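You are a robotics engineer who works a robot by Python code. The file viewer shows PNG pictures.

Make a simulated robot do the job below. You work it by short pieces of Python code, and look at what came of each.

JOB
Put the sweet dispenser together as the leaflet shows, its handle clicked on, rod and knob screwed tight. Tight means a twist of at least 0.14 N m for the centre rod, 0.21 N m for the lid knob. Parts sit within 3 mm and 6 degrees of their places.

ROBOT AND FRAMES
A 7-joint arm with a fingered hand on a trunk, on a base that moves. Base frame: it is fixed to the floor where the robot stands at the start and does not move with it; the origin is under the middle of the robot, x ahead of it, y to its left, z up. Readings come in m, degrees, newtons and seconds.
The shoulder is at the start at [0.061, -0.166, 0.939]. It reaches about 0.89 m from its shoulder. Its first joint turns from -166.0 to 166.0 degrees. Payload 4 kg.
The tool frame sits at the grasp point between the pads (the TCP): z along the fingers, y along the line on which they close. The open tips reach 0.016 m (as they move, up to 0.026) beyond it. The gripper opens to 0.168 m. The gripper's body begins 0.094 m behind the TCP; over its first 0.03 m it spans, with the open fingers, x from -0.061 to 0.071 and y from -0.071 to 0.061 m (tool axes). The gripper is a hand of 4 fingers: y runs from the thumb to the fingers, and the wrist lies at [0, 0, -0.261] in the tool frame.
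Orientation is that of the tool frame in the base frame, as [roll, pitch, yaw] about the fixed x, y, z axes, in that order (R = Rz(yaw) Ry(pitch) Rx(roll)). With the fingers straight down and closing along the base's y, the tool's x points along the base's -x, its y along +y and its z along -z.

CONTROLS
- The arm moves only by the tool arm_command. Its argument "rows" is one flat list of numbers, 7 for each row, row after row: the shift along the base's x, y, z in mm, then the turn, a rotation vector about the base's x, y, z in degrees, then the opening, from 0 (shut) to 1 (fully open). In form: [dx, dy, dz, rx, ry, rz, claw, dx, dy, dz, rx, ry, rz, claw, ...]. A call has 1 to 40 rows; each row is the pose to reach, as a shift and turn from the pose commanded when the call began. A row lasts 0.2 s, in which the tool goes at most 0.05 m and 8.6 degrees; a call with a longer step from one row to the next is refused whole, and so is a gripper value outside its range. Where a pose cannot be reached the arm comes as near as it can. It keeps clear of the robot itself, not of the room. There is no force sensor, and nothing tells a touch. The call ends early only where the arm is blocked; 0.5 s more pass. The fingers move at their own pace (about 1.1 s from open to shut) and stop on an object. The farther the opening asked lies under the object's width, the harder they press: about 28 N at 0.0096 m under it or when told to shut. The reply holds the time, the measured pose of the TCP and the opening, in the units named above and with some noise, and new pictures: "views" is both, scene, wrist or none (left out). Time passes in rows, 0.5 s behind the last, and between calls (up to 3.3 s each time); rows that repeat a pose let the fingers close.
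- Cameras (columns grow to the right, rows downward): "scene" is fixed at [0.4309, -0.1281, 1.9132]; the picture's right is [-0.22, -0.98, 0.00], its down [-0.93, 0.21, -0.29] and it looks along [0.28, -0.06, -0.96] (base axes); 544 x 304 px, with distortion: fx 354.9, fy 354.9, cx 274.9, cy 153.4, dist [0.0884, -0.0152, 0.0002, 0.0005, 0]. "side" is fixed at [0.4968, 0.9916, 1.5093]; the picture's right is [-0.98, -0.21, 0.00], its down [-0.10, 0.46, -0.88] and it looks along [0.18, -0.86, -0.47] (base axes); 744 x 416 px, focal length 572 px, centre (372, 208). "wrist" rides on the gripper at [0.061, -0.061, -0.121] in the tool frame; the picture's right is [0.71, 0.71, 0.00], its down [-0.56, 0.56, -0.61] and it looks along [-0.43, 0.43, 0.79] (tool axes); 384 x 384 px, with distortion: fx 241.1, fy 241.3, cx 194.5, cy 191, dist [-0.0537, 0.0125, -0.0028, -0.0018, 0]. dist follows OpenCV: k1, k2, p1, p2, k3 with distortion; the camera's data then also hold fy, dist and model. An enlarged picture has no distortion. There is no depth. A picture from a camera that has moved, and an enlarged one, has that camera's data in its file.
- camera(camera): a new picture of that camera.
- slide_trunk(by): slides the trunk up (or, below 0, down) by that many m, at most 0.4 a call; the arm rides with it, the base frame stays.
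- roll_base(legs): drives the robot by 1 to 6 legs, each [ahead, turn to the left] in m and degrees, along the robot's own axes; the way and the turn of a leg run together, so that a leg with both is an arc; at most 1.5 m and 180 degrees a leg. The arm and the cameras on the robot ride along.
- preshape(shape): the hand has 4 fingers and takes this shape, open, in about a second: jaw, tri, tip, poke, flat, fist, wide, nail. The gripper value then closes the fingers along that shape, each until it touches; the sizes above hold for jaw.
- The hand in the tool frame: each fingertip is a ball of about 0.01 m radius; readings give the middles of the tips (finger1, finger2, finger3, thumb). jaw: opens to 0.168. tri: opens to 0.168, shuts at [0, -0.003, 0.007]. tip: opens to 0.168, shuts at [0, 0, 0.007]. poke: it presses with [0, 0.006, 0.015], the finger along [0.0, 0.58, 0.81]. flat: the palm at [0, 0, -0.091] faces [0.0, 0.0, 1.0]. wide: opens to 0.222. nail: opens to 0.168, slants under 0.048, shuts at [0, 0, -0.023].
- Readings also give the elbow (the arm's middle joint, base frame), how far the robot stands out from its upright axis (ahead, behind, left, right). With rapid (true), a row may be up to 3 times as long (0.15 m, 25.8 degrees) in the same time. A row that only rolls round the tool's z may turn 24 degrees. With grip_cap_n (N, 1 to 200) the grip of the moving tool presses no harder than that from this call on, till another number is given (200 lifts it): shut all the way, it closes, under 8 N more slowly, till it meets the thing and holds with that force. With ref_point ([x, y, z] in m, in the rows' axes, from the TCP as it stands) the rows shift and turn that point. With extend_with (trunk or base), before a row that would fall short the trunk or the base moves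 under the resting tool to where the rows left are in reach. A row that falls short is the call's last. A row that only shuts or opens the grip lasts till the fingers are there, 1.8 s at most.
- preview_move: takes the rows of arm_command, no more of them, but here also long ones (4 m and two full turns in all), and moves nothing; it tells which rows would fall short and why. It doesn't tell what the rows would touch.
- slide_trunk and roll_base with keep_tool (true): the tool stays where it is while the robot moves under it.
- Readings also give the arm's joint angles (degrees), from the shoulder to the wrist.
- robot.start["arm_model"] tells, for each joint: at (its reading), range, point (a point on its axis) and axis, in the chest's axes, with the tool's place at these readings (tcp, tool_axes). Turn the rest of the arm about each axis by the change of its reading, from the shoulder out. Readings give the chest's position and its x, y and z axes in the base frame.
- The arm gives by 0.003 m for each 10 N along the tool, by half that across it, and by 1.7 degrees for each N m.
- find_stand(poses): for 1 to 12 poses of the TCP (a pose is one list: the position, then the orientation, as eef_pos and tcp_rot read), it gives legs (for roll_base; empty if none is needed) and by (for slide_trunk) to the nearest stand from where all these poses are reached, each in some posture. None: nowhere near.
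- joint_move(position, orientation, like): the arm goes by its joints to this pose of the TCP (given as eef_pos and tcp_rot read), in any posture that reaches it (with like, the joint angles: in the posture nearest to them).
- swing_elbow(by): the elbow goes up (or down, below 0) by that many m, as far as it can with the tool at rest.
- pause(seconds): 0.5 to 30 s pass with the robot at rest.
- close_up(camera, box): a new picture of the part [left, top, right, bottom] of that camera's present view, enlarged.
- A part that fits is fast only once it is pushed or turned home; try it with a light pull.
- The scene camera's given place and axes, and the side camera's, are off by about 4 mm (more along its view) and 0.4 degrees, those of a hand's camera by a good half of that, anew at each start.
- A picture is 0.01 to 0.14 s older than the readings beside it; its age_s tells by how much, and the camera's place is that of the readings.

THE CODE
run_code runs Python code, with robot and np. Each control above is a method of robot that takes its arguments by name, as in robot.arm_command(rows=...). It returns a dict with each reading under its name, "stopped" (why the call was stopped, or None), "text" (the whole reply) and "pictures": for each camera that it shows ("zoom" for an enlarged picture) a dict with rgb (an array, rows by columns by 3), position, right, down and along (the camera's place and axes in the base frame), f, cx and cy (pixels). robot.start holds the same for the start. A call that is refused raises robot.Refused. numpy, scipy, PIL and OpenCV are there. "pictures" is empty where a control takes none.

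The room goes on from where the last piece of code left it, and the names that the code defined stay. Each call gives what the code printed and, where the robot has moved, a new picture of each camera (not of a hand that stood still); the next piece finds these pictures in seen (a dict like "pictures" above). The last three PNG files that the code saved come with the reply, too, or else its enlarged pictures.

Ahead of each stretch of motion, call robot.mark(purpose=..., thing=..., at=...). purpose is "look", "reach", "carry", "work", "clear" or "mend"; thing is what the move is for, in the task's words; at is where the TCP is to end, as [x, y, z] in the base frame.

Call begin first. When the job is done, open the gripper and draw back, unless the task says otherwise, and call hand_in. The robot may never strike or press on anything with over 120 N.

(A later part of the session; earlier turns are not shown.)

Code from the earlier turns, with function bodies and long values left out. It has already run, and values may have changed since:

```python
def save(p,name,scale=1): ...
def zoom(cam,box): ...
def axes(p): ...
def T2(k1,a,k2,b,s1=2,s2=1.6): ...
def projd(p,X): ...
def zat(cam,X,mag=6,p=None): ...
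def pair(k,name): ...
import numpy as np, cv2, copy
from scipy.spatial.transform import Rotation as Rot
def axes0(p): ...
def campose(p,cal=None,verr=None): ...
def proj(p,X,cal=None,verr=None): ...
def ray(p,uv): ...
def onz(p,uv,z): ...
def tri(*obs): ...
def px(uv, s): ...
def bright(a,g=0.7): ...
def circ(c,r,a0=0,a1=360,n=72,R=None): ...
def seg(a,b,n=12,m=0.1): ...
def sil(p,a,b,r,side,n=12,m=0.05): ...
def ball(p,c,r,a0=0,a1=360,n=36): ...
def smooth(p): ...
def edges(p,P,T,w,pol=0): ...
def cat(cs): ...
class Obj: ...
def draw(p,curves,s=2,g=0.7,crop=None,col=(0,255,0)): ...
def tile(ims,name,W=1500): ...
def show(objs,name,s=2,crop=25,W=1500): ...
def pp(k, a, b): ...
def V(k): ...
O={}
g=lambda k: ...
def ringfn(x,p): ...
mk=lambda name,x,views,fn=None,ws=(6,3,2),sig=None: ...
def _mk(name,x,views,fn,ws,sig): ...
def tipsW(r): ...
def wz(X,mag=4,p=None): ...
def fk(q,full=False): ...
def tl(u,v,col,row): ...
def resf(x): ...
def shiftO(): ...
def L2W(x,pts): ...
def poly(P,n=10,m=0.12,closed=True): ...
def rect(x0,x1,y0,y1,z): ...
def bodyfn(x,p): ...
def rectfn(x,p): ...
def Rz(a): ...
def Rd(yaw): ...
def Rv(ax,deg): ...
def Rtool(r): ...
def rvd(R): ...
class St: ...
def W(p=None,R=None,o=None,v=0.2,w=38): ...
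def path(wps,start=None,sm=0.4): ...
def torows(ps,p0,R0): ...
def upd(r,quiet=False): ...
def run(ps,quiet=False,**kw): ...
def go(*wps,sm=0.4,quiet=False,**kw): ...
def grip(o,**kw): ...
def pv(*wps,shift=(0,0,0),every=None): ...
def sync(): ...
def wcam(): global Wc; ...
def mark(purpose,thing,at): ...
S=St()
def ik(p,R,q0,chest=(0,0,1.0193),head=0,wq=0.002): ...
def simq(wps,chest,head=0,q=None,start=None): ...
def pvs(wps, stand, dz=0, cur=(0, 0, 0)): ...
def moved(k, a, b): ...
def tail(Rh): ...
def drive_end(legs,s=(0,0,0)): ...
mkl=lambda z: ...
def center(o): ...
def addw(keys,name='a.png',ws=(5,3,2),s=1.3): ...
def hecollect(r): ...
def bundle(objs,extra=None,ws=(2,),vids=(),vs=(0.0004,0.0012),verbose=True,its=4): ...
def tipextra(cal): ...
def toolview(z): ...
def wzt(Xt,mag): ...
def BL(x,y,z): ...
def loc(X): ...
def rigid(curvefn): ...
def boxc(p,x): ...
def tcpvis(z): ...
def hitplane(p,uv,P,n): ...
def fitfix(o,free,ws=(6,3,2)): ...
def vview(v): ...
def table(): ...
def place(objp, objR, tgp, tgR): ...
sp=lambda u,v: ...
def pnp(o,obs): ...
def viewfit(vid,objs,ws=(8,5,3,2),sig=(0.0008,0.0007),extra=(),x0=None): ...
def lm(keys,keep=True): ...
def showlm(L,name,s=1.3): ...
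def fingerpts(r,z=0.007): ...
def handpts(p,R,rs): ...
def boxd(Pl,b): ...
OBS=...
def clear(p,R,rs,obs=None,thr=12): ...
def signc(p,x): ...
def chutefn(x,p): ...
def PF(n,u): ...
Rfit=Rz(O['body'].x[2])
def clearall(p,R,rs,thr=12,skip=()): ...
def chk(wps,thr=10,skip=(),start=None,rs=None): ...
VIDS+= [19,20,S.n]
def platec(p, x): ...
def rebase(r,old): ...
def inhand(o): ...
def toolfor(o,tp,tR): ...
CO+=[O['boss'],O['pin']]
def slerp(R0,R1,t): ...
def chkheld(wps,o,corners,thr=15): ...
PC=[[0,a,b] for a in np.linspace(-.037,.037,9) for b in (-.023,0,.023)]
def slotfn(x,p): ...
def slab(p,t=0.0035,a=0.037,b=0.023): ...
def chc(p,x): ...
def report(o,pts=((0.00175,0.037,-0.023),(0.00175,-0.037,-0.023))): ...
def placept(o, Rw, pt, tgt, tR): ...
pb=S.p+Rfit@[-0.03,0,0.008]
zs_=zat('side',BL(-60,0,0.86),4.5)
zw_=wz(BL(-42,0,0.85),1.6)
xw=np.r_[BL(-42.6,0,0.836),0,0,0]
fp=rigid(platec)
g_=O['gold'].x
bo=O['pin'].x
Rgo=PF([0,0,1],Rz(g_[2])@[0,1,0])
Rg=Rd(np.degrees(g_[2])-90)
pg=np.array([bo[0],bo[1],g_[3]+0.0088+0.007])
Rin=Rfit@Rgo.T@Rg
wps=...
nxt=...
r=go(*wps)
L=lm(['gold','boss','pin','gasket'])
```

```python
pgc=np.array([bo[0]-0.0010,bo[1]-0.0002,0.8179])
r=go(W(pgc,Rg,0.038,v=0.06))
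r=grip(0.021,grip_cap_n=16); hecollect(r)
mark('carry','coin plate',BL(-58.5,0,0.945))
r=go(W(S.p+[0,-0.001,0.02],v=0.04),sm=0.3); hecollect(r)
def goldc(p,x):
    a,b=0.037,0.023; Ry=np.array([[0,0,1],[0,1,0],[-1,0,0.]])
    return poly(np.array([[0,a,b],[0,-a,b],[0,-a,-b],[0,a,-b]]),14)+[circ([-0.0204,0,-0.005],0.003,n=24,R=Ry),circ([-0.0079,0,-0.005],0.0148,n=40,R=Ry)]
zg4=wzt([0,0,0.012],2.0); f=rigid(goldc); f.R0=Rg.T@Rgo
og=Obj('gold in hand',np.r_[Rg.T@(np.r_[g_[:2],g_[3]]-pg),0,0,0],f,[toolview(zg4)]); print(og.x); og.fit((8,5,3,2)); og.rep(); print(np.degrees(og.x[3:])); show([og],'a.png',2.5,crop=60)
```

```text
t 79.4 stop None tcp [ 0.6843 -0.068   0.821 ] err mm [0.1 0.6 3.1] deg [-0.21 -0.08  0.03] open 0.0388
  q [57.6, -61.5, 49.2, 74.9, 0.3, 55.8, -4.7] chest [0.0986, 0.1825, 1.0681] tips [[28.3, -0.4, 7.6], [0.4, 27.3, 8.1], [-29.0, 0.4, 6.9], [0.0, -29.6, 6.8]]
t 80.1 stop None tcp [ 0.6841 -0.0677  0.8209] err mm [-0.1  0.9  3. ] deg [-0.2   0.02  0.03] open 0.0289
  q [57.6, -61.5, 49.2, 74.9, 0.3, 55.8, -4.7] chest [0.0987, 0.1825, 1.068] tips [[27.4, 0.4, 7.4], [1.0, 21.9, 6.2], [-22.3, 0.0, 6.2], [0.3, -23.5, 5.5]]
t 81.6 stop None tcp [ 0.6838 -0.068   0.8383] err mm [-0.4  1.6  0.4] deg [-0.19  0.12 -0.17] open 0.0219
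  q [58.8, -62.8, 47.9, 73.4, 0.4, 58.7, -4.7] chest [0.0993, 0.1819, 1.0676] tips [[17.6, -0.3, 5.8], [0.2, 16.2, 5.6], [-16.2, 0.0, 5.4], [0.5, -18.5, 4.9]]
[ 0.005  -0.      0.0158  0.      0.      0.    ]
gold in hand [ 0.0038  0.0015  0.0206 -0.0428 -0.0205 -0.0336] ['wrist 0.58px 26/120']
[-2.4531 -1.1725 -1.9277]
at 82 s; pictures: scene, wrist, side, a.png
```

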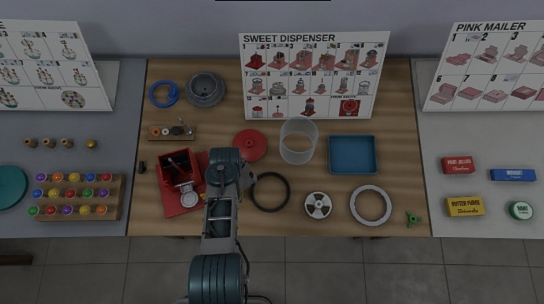

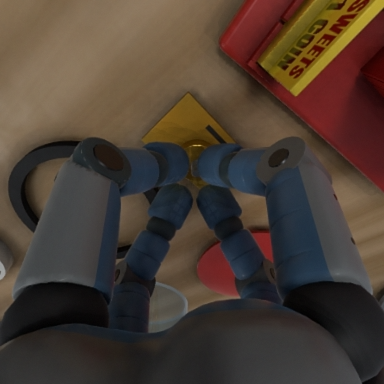

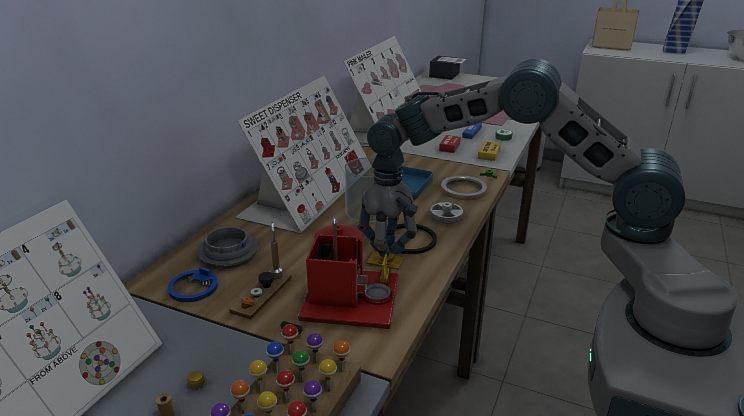

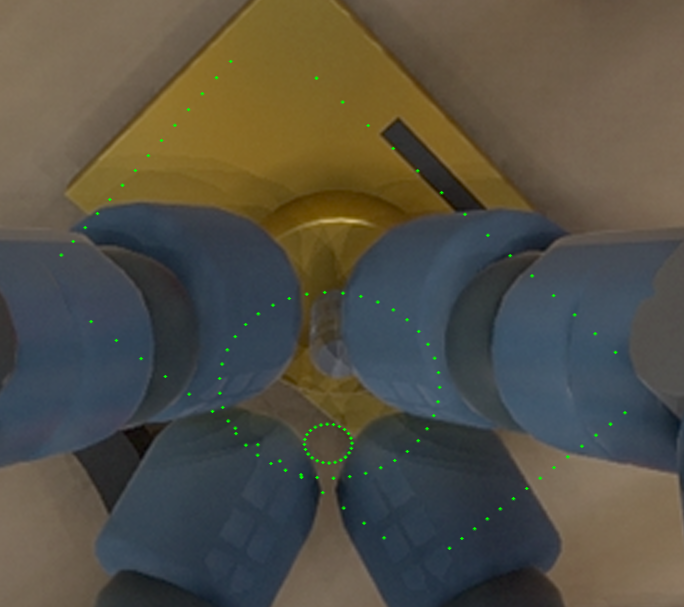

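```python
zs_=zat('side',[0.685,-0.068,0.83]); 
tips=np.array(S.r['fingertips']); tw=S.p+[0.0005,0.0005,0]+tips@S.R.T
tile([draw(zs_,[ball(zs_,x,0.01,n=48) for x in tw]+O['gold'].fn(O['gold'].x,zs_)+O['boss'].fn(O['boss'].x,zs_),4,crop=120)],'a.png',1900)
L=lm(['gasket','signseat','lidhub'],keep=False); viewfit(S.n,[],extra=L)
gx=Obj('gold now',O['gold'].x,rectfn,[zs_,zg4]); fitfix(gx,[0,1,2],(6,3,2))
```

```text
view 36 [0.96 0.26 0.25] [-0.005  0.014  0.004] inl 65 / 320 vis-cmd [1.48 0.74 1.01] [-0.12  0.2   0.12]
gold now [ 0.6861 -0.0619 -0.117   0.8026  0.0369  0.023 ] ['side 0.22px 28/40', 'wrist 0.40px 22/40']
at 82 s; pictures: a.png
```

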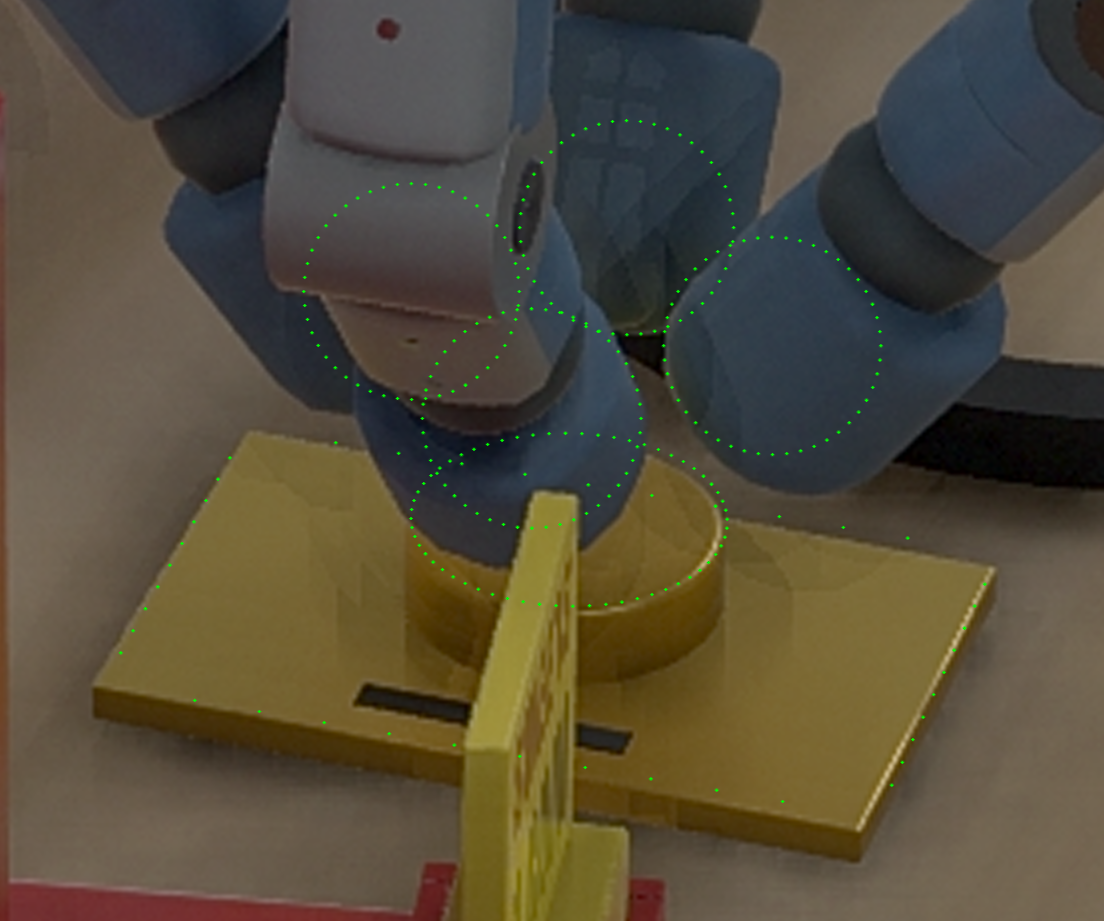

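```python
for k in ('gold','boss','pin'): CO.remove(O[k]) if False else None
GOLD0=O['gold']; 
yg=np.degrees(gx.x[2])
mark('mend','coin plate',[0.685,-0.075,0.925])
wps=[W(S.p+[0,-0.004,0.04],v=0.12),W([0.685,-0.078,0.925],Rd(yg),v=0.12,w=40)]
chk(wps); print(clearall(np.array([0.685,-0.078,0.925]),Rd(yg),[0.124,0.094,0.124,0.094]))
r=go(*wps,quiet=True)
r=robot.preshape(shape='nail'); S.o=0.168; upd(r)
r=go(W([0.6858,-0.067,0.885],None,0.040,v=0.06)); hecollect(r)
zs_=zat('side',S.p+[0,0,0.03],3.6); zw_=wzt([0,0,-0.01],1.5)
tile([draw(zs_,[],1.6),draw(zw_,[],2)],'a.png',1300)
```

```text
clearance {} rows 15
{}
t 85.9 stop None tcp [ 0.6859 -0.0784  0.9255] err mm [ 0.9 -0.4  0.5] deg [ 0.15 -0.42  0.11] open 0.1659
  q [59.2, -62.0, 41.4, 66.6, -0.6, 71.6, -93.3] chest [0.0993, 0.1819, 1.0674] tips [[113.7, 0.1, -4.8], [-0.1, 89.8, 8.1], [-114.9, 0.0, -5.4], [-0.4, -91.9, 6.9]]
t 87.8 stop None tcp [ 0.6864 -0.0674  0.8852] err mm [ 0.6 -0.4  0.2] deg [ 0.15 -0.42  0.11] open 0.0682
  q [59.8, -64.0, 44.2, 70.1, -0.5, 65.4, -92.0] chest [0.0992, 0.1818, 1.0674] tips [[123.9, -0.2, -13.1], [0.2, 47.1, 4.8], [-124.2, -0.1, -13.3], [-0.2, -42.3, -1.4]]
at 88 s; pictures: scene, wrist, side, a.png
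```

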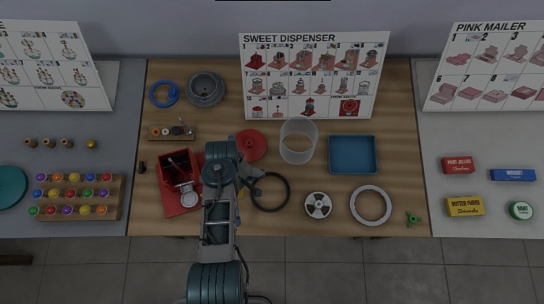

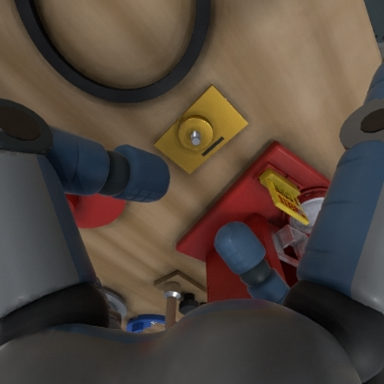

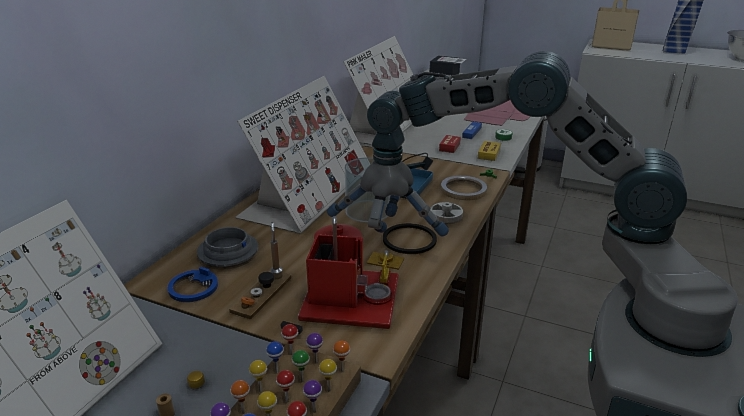

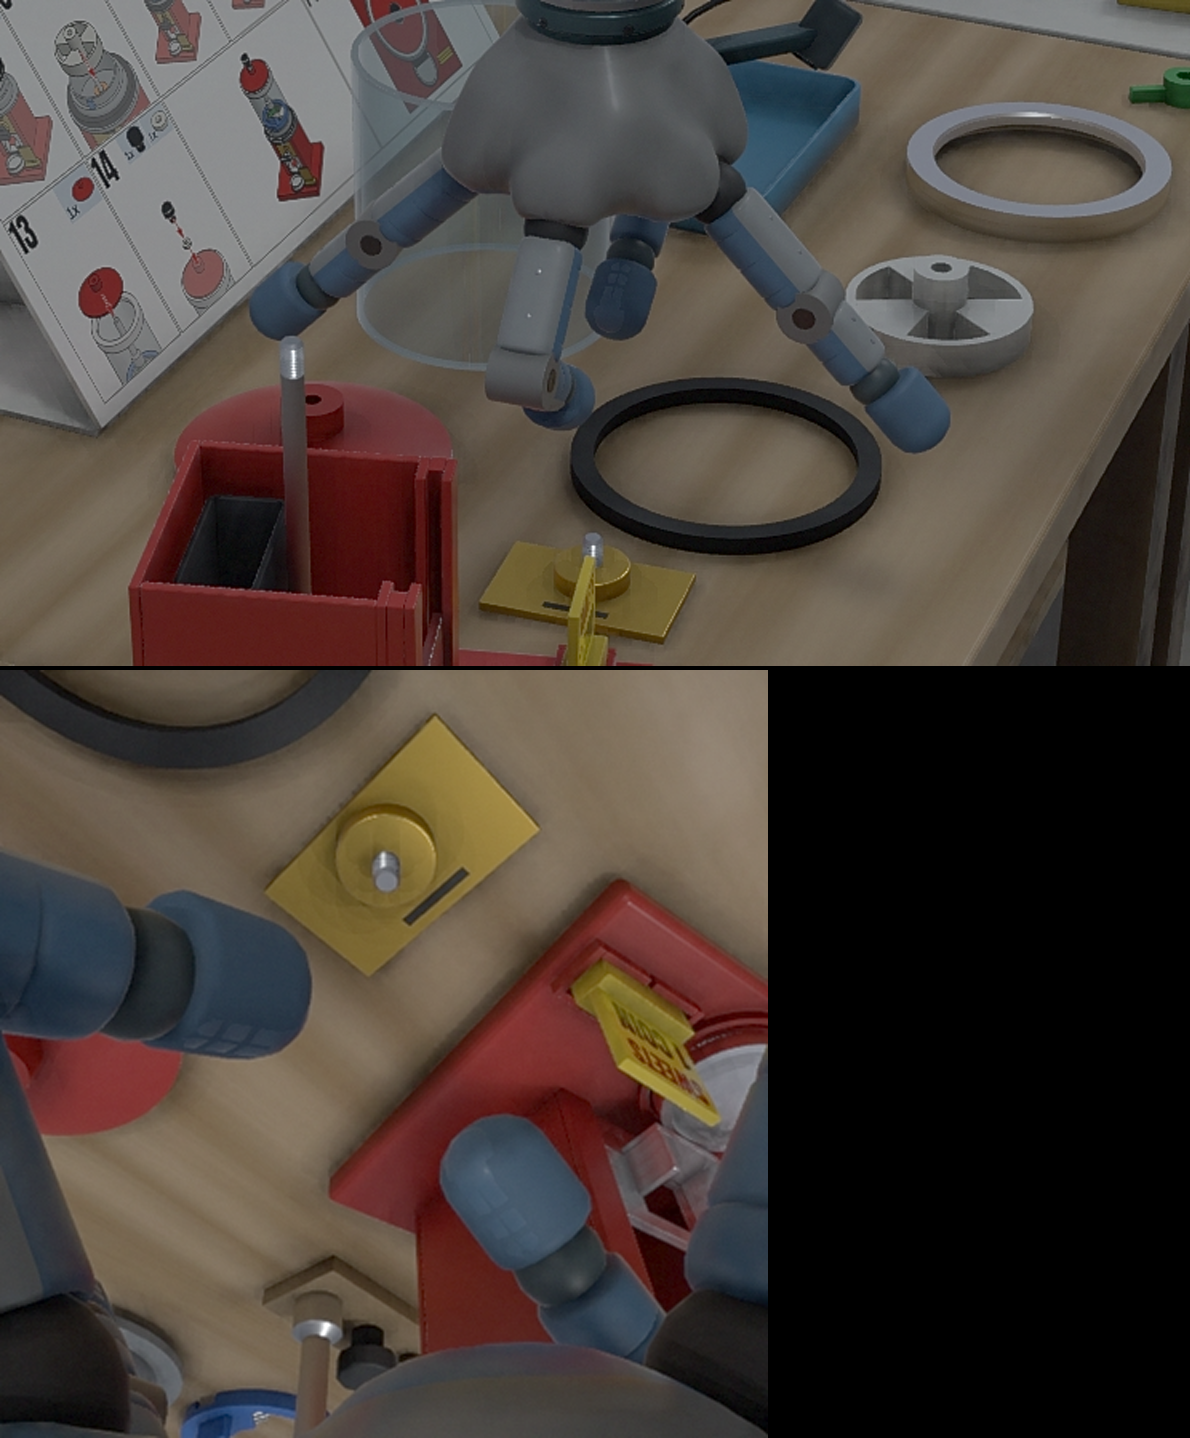

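```python
tv=toolview(zw_)
for uv in ((490,496),(250,318)): print('tip',hitplane(tv,px(uv,2),np.zeros(3),np.array([1.,0,0]))*1000)
L=lm(['gasket','signseat'],keep=False); viewfit(S.n,[],extra=L)
p,R=tcpvis(zw_)
n=R[:,0]*np.sign(R[:,0]@(campose(zs_)[0]-p))
print('joint',R.T@(hitplane(zs_,px((552,381),1.6),p+n*0.0112,n)-p)*1000)
r=robot.preview_move(rows=[0,0,0,0,0,0,0.04/0.168]); print(r['text'])
zgw=wz([0.686,-0.062,0.805],3.2); zgs=zat('side',[0.686,-0.062,0.805])
fg=rigid(goldc); fg.R0=PF([0,0,1],Rz(gx.x[2])@[0,1,0]); og0=Obj('gold',np.r_[gx.x[:2],gx.x[3],0,0,0],fg,[zgw,zgs]); fitfix(og0,[0,1,2,5],(6,3,2)); show([og0],'a.png',2)
z1=wzt([0,0.03,-0.023],4); z2=wzt([0,-0.03,-0.023],3); z3=zat('side',p+R@[0,0.03,-0.023],6)
tile([draw(z1,[],1.5),draw(z2,[],1.5),draw(z3,[p+R@[0,0.03,-0.023],p+R@[0,-0.03,-0.023]],3,crop=160)],'b.png',1900)
```

```text
tip [  0.      31.1635 -21.2279]
tip [  0.     -31.8676 -20.0239]
view 39 [ 0.47 -0.7   0.56] [0.004 0.002 0.004] inl 103 / 200 vis-cmd [1.08 0.16 0.1 ] [ 0.16 -0.44  0.07]
joint [ 11.2     85.1227 -55.2366]
every row is in reach
fingertips at the last pose, as now bent (base frame): [[0.562, -0.051, 0.898], [0.689, -0.035, 0.908], [0.809, -0.081, 0.898], [0.682, -0.097, 0.908]]
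gold [ 0.686  -0.0619  0.8026  0.      0.      0.0039] ['wrist 0.22px 100/120', 'side 0.15px 104/120']
at 88 s; pictures: scene, wrist, side, a.png, b.png
```

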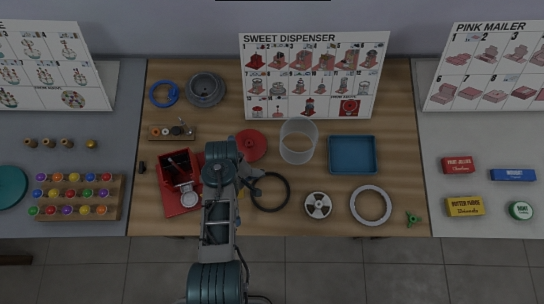

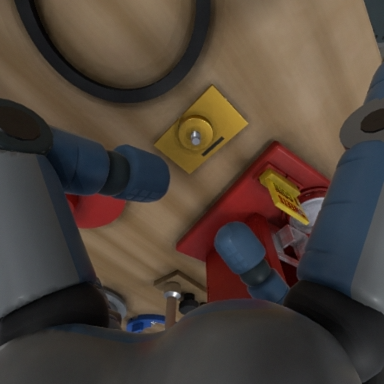

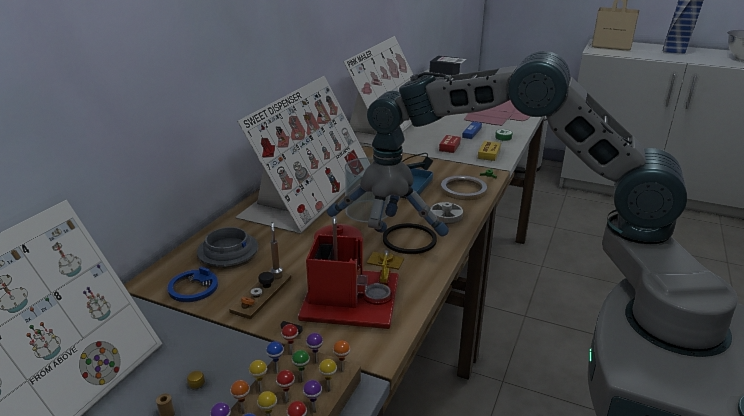

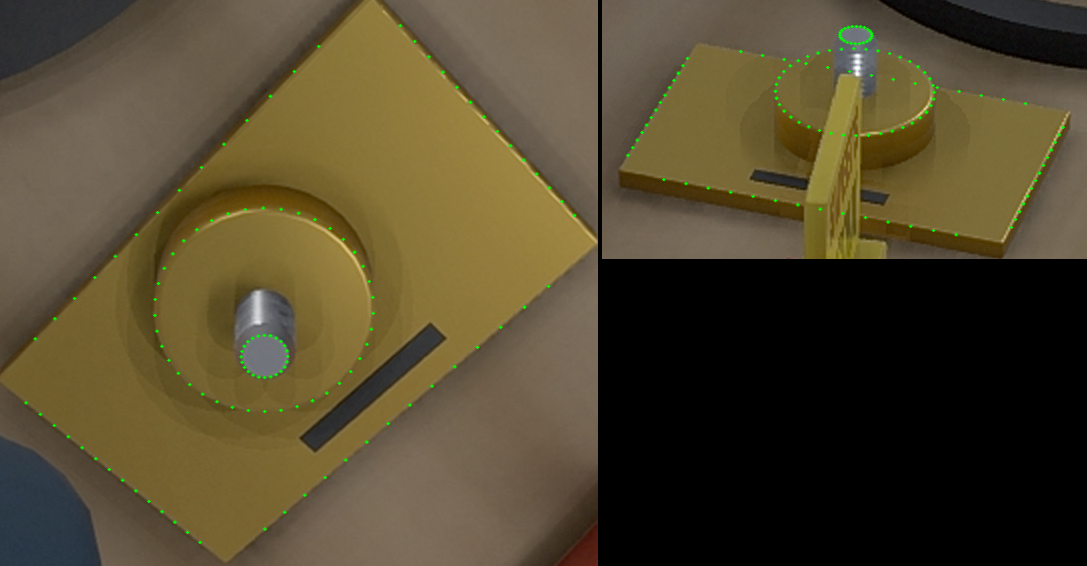

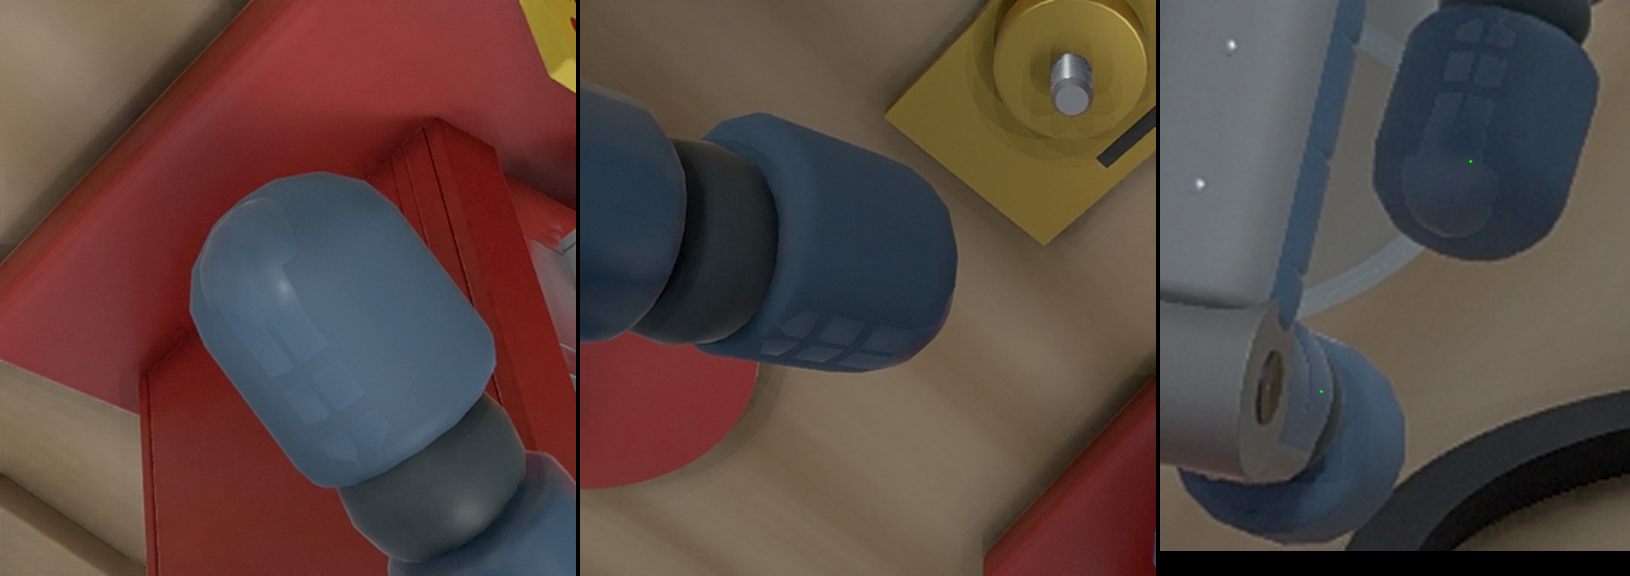

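```python
Rgo=Rot.from_rotvec(og0.x[3:6]).as_matrix()@fg.R0
pinp=og0.x[:3]+Rgo@[-0.0204,0,-0.005]; print(pinp)
print(clearall(S.p,S.R,[0.124,0.094,0.124,0.094],20))
pg=np.array([pinp[0]-0.001,pinp[1]-0.0002,0.8300]); Rg=Rd(yg+0.2)
Rin=Rfit@Rgo.T@Rg; print(Rin.round(2))
print(clearall(pg,Rg,[0.124,0.018,0.124,0.018],20))
nxt=[W(pg,Rg),W(pg+[-0.01,-0.005,0.095],v=0.12),W([0.665,0.0,0.975],slerp(Rg,Rin,0.55)),W(BL(-75,0,0.965),Rin),W(BL(-69,0,0.945)),W(BL(-69,0,0.885)),W(BL(-95,0,0.895))]
print(pv(*nxt)); chk(nxt[1:],start=(pg,Rg,0.008),rs=[0.097,0.012,0.097,0.012],thr=15); chk(nxt[1:],start=(pg,Rg,0.008),rs=[0.124,0.018,0.124,0.018],thr=15)
```

```text
[ 0.6854 -0.0668  0.823 ]
{'f2-wallR': 12.6, 'f2-lipR': 12.6, 'f2-sign': 18.2}
[[-0.07  0.    1.  ]
 [ 1.   -0.    0.07]
 [ 0.    1.    0.  ]]
{'f1-table': 14.3, 'f2-table': 14.3, 'f2-sign': 12.4, 'f3-table': 14.3, 'th-table': 14.3}
every row is in reach
clearance {'cam-table': (5.5, 23), 'th-dish': (14.4, 23)} rows 24
clearance {'f2-sign': (13.4, 1), 'th-dish': (10.6, 23), 'cam-table': (5.5, 23)} rows 24
at 88 s; pictures: scene, wrist, side
```

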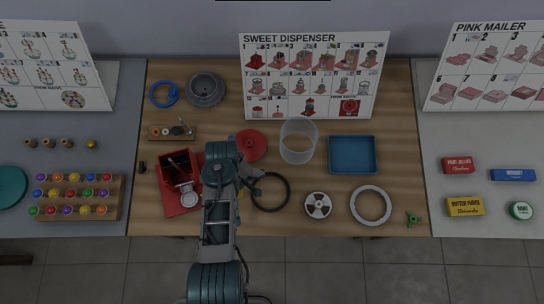

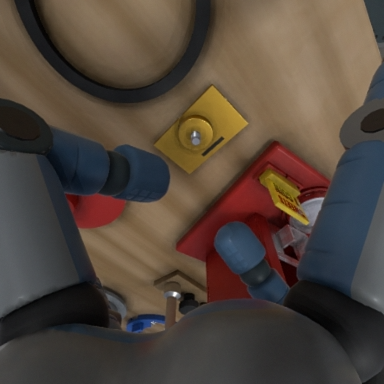

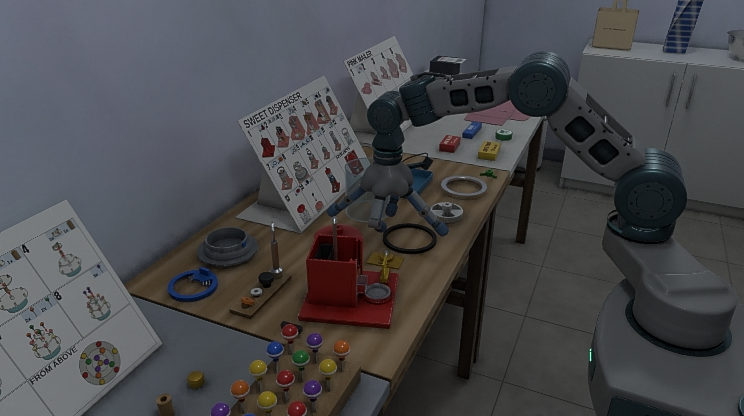

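```python
mark('mend','coin plate',pg)
r=robot.preshape(shape='tip'); S.o=0.168; upd(r)
r=go(W(S.p+[0,0,-0.005],None,0.05,v=0.05),W(pg+[0,0,0.022],Rg,0.019,v=0.06),W(pg+[0,0,0.0003],Rg,0.019,v=0.03)); hecollect(r)
zgw=wz(pinp-[0,0,0.012],2.4); zgs=zat('side',pinp)
og0.views=[zgw]; viewfit(S.n,[og0],ws=(10,5,3,2))
tile([draw(zgw,fg(og0.x,zgw),2),draw(zgs,fg(og0.x,zgs),3,crop=130)],'a.png',1800)
```

```text
t 89.2 stop None tcp [ 0.6864 -0.0674  0.885 ] err mm [ 0.6 -0.4  0. ] deg [ 0.15 -0.42  0.11] open 0.1647
  q [59.9, -64.1, 44.2, 70.1, -0.5, 65.3, -92.0] chest [0.0993, 0.1819, 1.0674] tips [[123.9, -0.2, -13.1], [0.5, 88.8, 7.5], [-124.2, -0.1, -13.3], [0.6, -92.2, 7.2]]
t 93.0 stop None tcp [ 0.6842 -0.0654  0.8301] err mm [-0.2  1.6 -0.2] deg [ 0.15 -0.42 -0.09] open 0.0192
  q [61.7, -66.1, 50.0, 71.2, -0.4, 58.5, -91.9] chest [0.0989, 0.1831, 1.0665] tips [[124.2, 0.3, -13.1], [0.2, 18.5, 6.3], [-124.2, -0.1, -13.3], [0.3, -18.7, 7.0]]
view 41 [ 0.14 -0.31  0.49] [0.003 0.001 0.001] inl 85 / 120 vis-cmd [ 0.52 -0.33  0.28] [ 0.14 -0.36 -0.13]
at 93 s; pictures: scene, wrist, side, a.png
```

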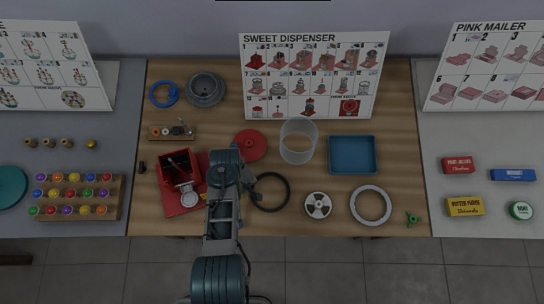

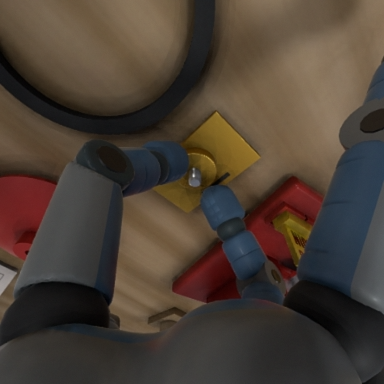

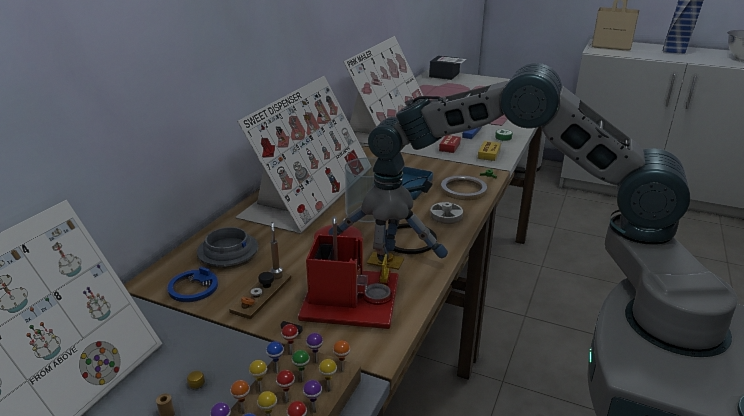

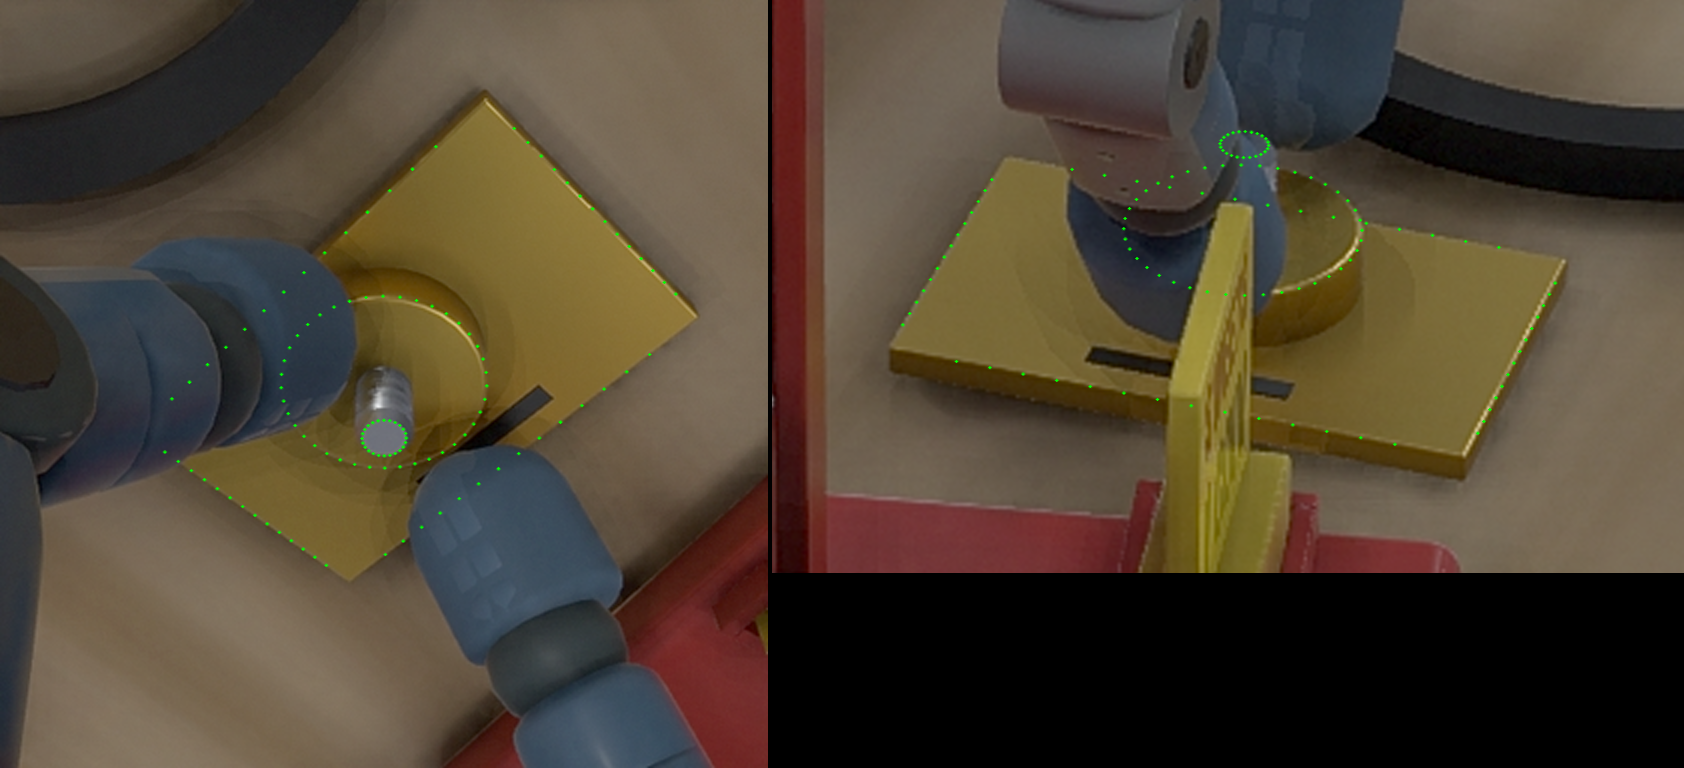

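```python
r=run([(S.p+[0.0005,0.0005,-0.0013],S.R,S.o)]*1,quiet=True)
r=grip(0.0,grip_cap_n=15); hecollect(r)
print(robot.preview_move(rows=[0,0,0,0,0,0,0])['text'])
zgw=wz(pinp-[0,0,0.012],2.4); zgs=zat('side',pinp)
tile([draw(zgw,fg(og0.x,zgw),2),draw(zgs,fg(og0.x,zgs),3,crop=130)],'a.png',1800)
```

```text
t 94.9 stop None tcp [ 0.6842 -0.0661  0.8288] err mm [-0.7  0.4 -0.2] deg [ 0.15 -0.42 -0.29] open 0.0071
  q [61.6, -66.1, 50.1, 71.2, -0.4, 58.3, -91.8] chest [0.099, 0.183, 1.0665] tips [[113.9, 0.1, -5.4], [-0.7, 14.9, 6.9], [-114.1, -0.4, -4.0], [-0.1, -13.1, 7.4]]
every row is in reach
fingertips at the last pose, as now bent (base frame): [[0.571, -0.052, 0.834], [0.686, -0.051, 0.822], [0.798, -0.079, 0.833], [0.683, -0.078, 0.822]]
at 95 s; pictures: scene, wrist, side, a.png
```

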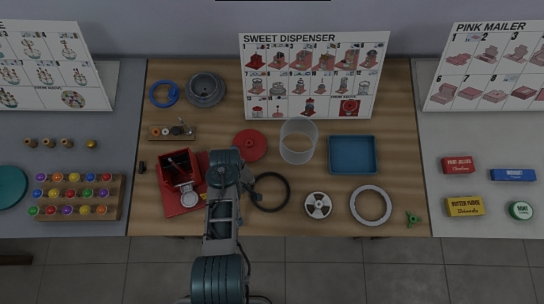

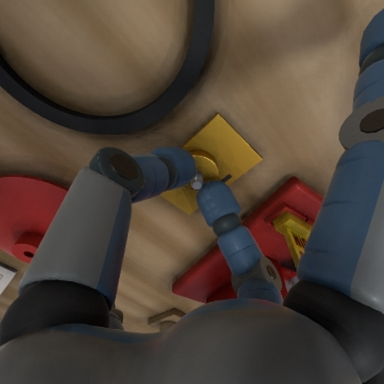

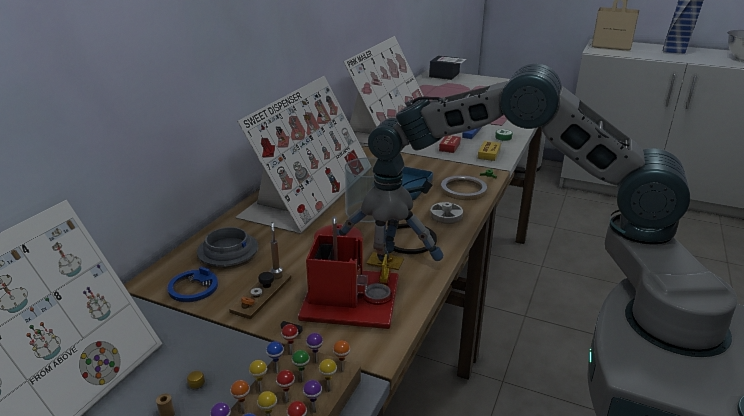

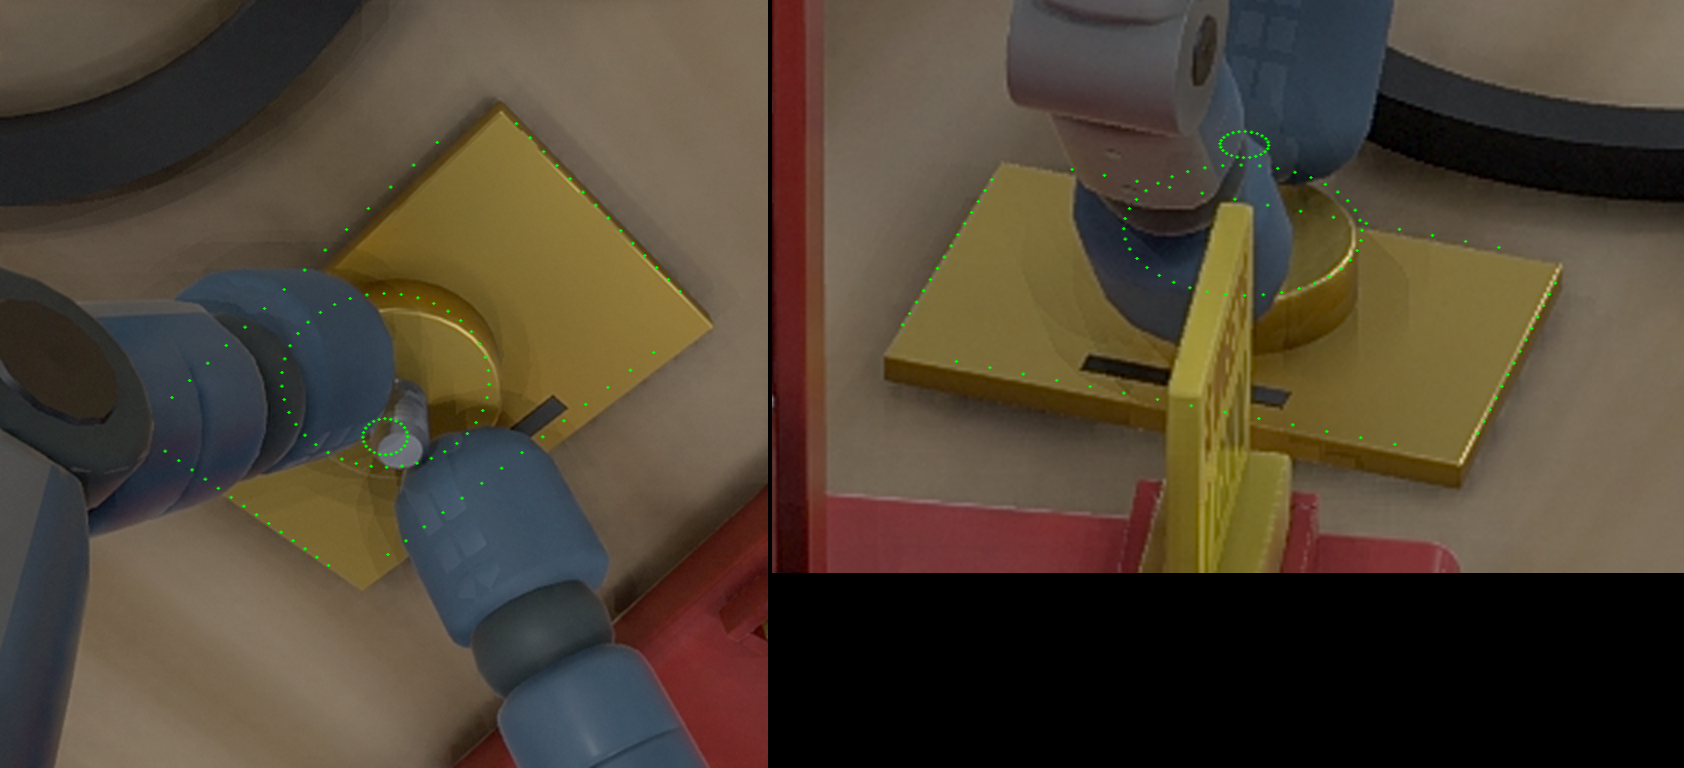

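```python
r=robot.pause(seconds=1.0); upd(r)
mark('carry','coin plate',BL(-69,0,0.945))
r=go(W(S.p+[0,0,0.004],v=0.008),W(S.p+[0,-0.001,0.018],v=0.03),sm=0.3); hecollect(r)
zg4=wzt([0,0,0.022],2.0); f=rigid(goldc); f.R0=Rg.T@Rgo
og=Obj('gold in hand',np.r_[0,0.006,0.0265,0,0,0],f,[toolview(zg4)]); og.fit((10,5,3,2)); og.rep(); print(np.degrees(og.x[3:])); show([og],'a.png',2.5,crop=80)
```

```text
t 95.9 stop None tcp [ 0.6842 -0.066   0.8288] err mm [-0.7  0.5 -0.2] deg [ 0.15 -0.42 -0.29] open 0.0071
  q [61.6, -66.1, 50.1, 71.2, -0.4, 58.3, -91.8] chest [0.099, 0.183, 1.0665] tips [[98.8, -0.4, 4.8], [-0.7, 14.9, 6.9], [-97.6, -0.2, 5.3], [-0.1, -13.1, 7.4]]
t 97.7 stop None tcp [ 0.6845 -0.0663  0.8458] err mm [-0.4  1.2 -1.2] deg [ 0.15 -0.42 -0.29] open 0.0071
  q [61.3, -65.6, 48.1, 71.1, -0.4, 60.5, -92.0] chest [0.0991, 0.1831, 1.0665] tips [[98.8, -0.4, 4.8], [0.1, 16.2, 6.7], [-97.6, -0.2, 5.3], [-0.1, -13.1, 7.4]]
gold in hand [ 0.      0.0045  0.0264  0.1203 -0.0039  0.0118] ['wrist 0.42px 64/120']
[ 6.8898 -0.2237  0.6763]
at 98 s; pictures: scene, wrist, side, a.png
```

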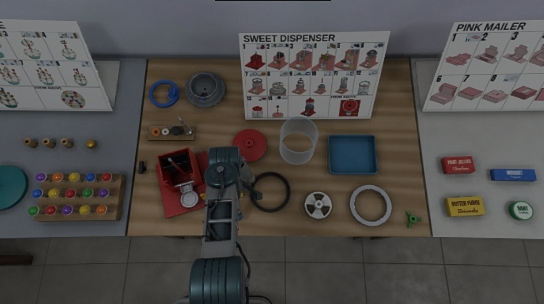

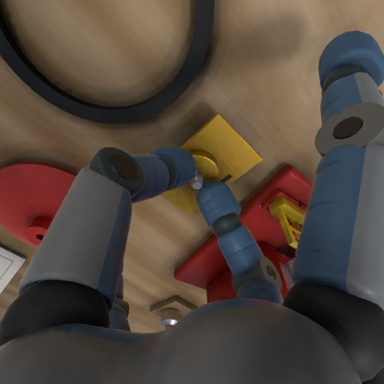

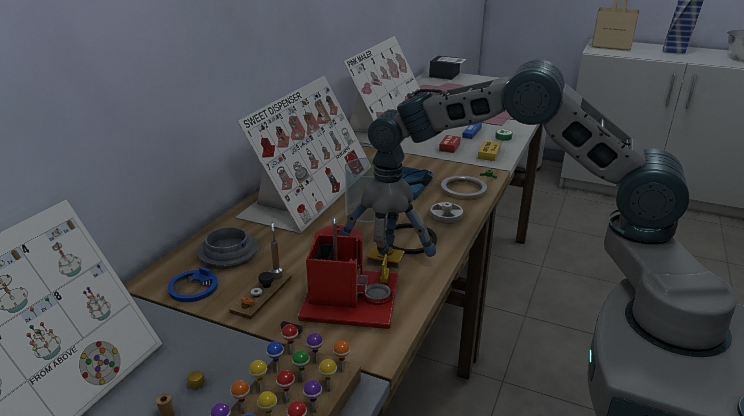

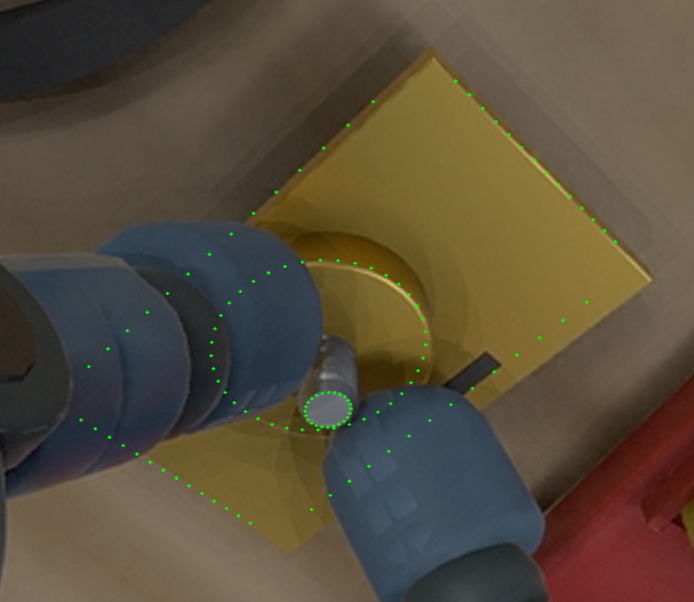

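```python
og.x=np.r_[0,0.0072,0.0262,0,0,0]; og.fit((4,3,2)); og.rep(); print(np.degrees(og.x[3:])); show([og],'a.png',2.5,crop=80)
ph,Rh=toolfor(og,BL(-42.8,0,0.917+0.023+0.009),Rfit); print(loc(ph),Rh[:,2])
wps=[W([0.675,-0.07,0.925],v=0.10),W([0.662,0.0,0.975],slerp(S.R,Rh,0.55),v=0.12,w=28),W(ph+[-0.008,0,0.018],Rh,v=0.12,w=28),W(ph,v=0.04)]
chk(wps,rs=[0.098,0.014,0.098,0.014],thr=15); chkheld(wps,og,PC); print(pv(*wps,W(ph-[0,0,0.055]),W(ph-[0.03,0,0.045])))
```

```text
gold in hand [ 0.0001  0.007   0.0266  0.0146  0.0072 -0.003 ] ['wrist 0.20px 77/120']
[ 0.838   0.4122 -0.1743]
[-69.2725   0.1335 941.6181] [0.9976 0.0677 0.0146]
clearance {} rows 30
held clearance {'wallR': (10.7, 30), 'wallL': (10.7, 30), 'lipR': (9.0, 30), 'lipL': (9.0, 30)}
every row is in reach
at 98 s; pictures: scene, wrist, side, a.png
```

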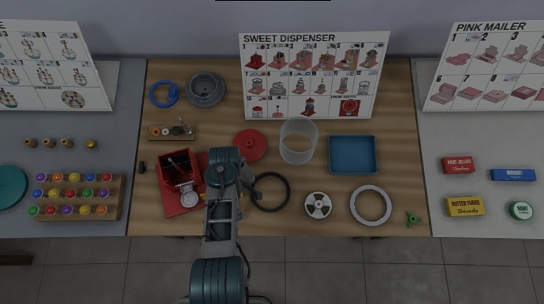

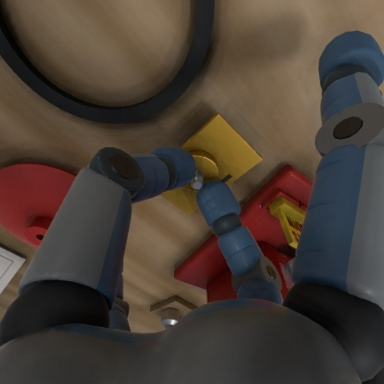

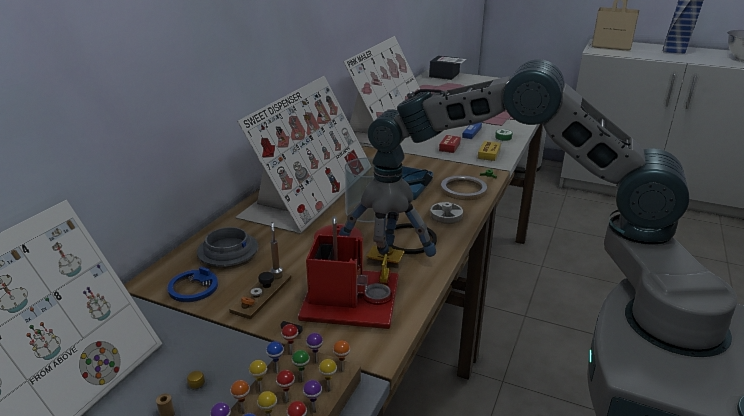

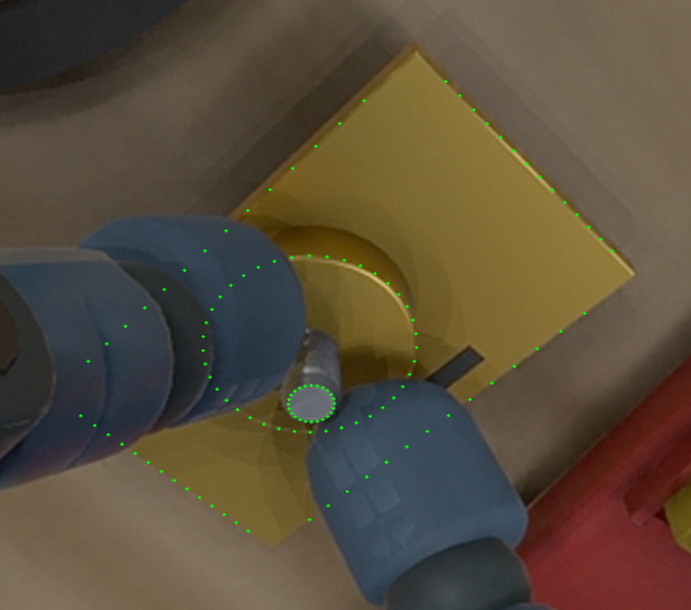

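```python
Rmid=Rv(Rfit[:,1],90)@Rh; print(Rmid[:,2])
wps=[W([0.678,-0.072,0.895],slerp(S.R,Rmid,0.3),v=0.10,w=32),W([0.668,-0.04,0.95],Rmid,v=0.10,w=32),W([0.670,0.04,0.975],slerp(Rmid,Rh,0.6),v=0.12,w=28),W(ph+[-0.006,0,0.016],Rh,v=0.12,w=28),W(ph,v=0.04)]
chk(wps,rs=[0.098,0.014,0.098,0.014],thr=15); chkheld(wps,og,PC); t=pv(*wps,W(ph-[0,0,0.055]),W(ph-[0.03,0,0.045])); print(t)
if t.startswith('every'):
    r=go(*wps); hecollect(r)
    def gc(p,x):
        Ry=np.array([[0,0,1],[0,1,0],[-1,0,0.]])
        if p['cam']=='wrist': return goldc(p,x)
        return slab(p)
    zs_=zat('side',BL(-41,0,0.93)); zc_=zat('scene',BL(-41,0,0.93)); zw_=wz(BL(-41,0,0.93),1.7)
    O['slots'].views.append(zw_)
    fw=rigid(gc); fw.R0=Rfit; xw=np.r_[BL(-42.8,0,0.949),0,0,0]
    tile([draw(v,fw(xw,v)+slotfn(O['slots'].x,v),s,crop=60) for v,s in ((zs_,2),(zc_,3),(zw_,2.2))],'a.png',1900)
```

```text
[ 0.0151 -0.0061 -0.9999]
clearance {} rows 33
held clearance {'wallR': (10.7, 33), 'wallL': (10.7, 33), 'lipR': (9.0, 33), 'lipL': (9.0, 33)}
every row is in reach
t 104.6 stop None tcp [0.6899 0.0844 0.942 ] err mm [0.6 0.4 0.4] deg [ 0.01 -0.16 -0.28] open 0.0071
  q [110.3, -133.1, 54.9, 105.5, 17.5, -70.6, 16.6] chest [0.0988, 0.1829, 1.0702] tips [[98.8, -0.4, 4.8], [-0.9, 14.5, 7.5], [-97.6, -0.2, 5.3], [-0.1, -13.1, 7.4]]
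at 105 s; pictures: scene, wrist, side, a.png
```

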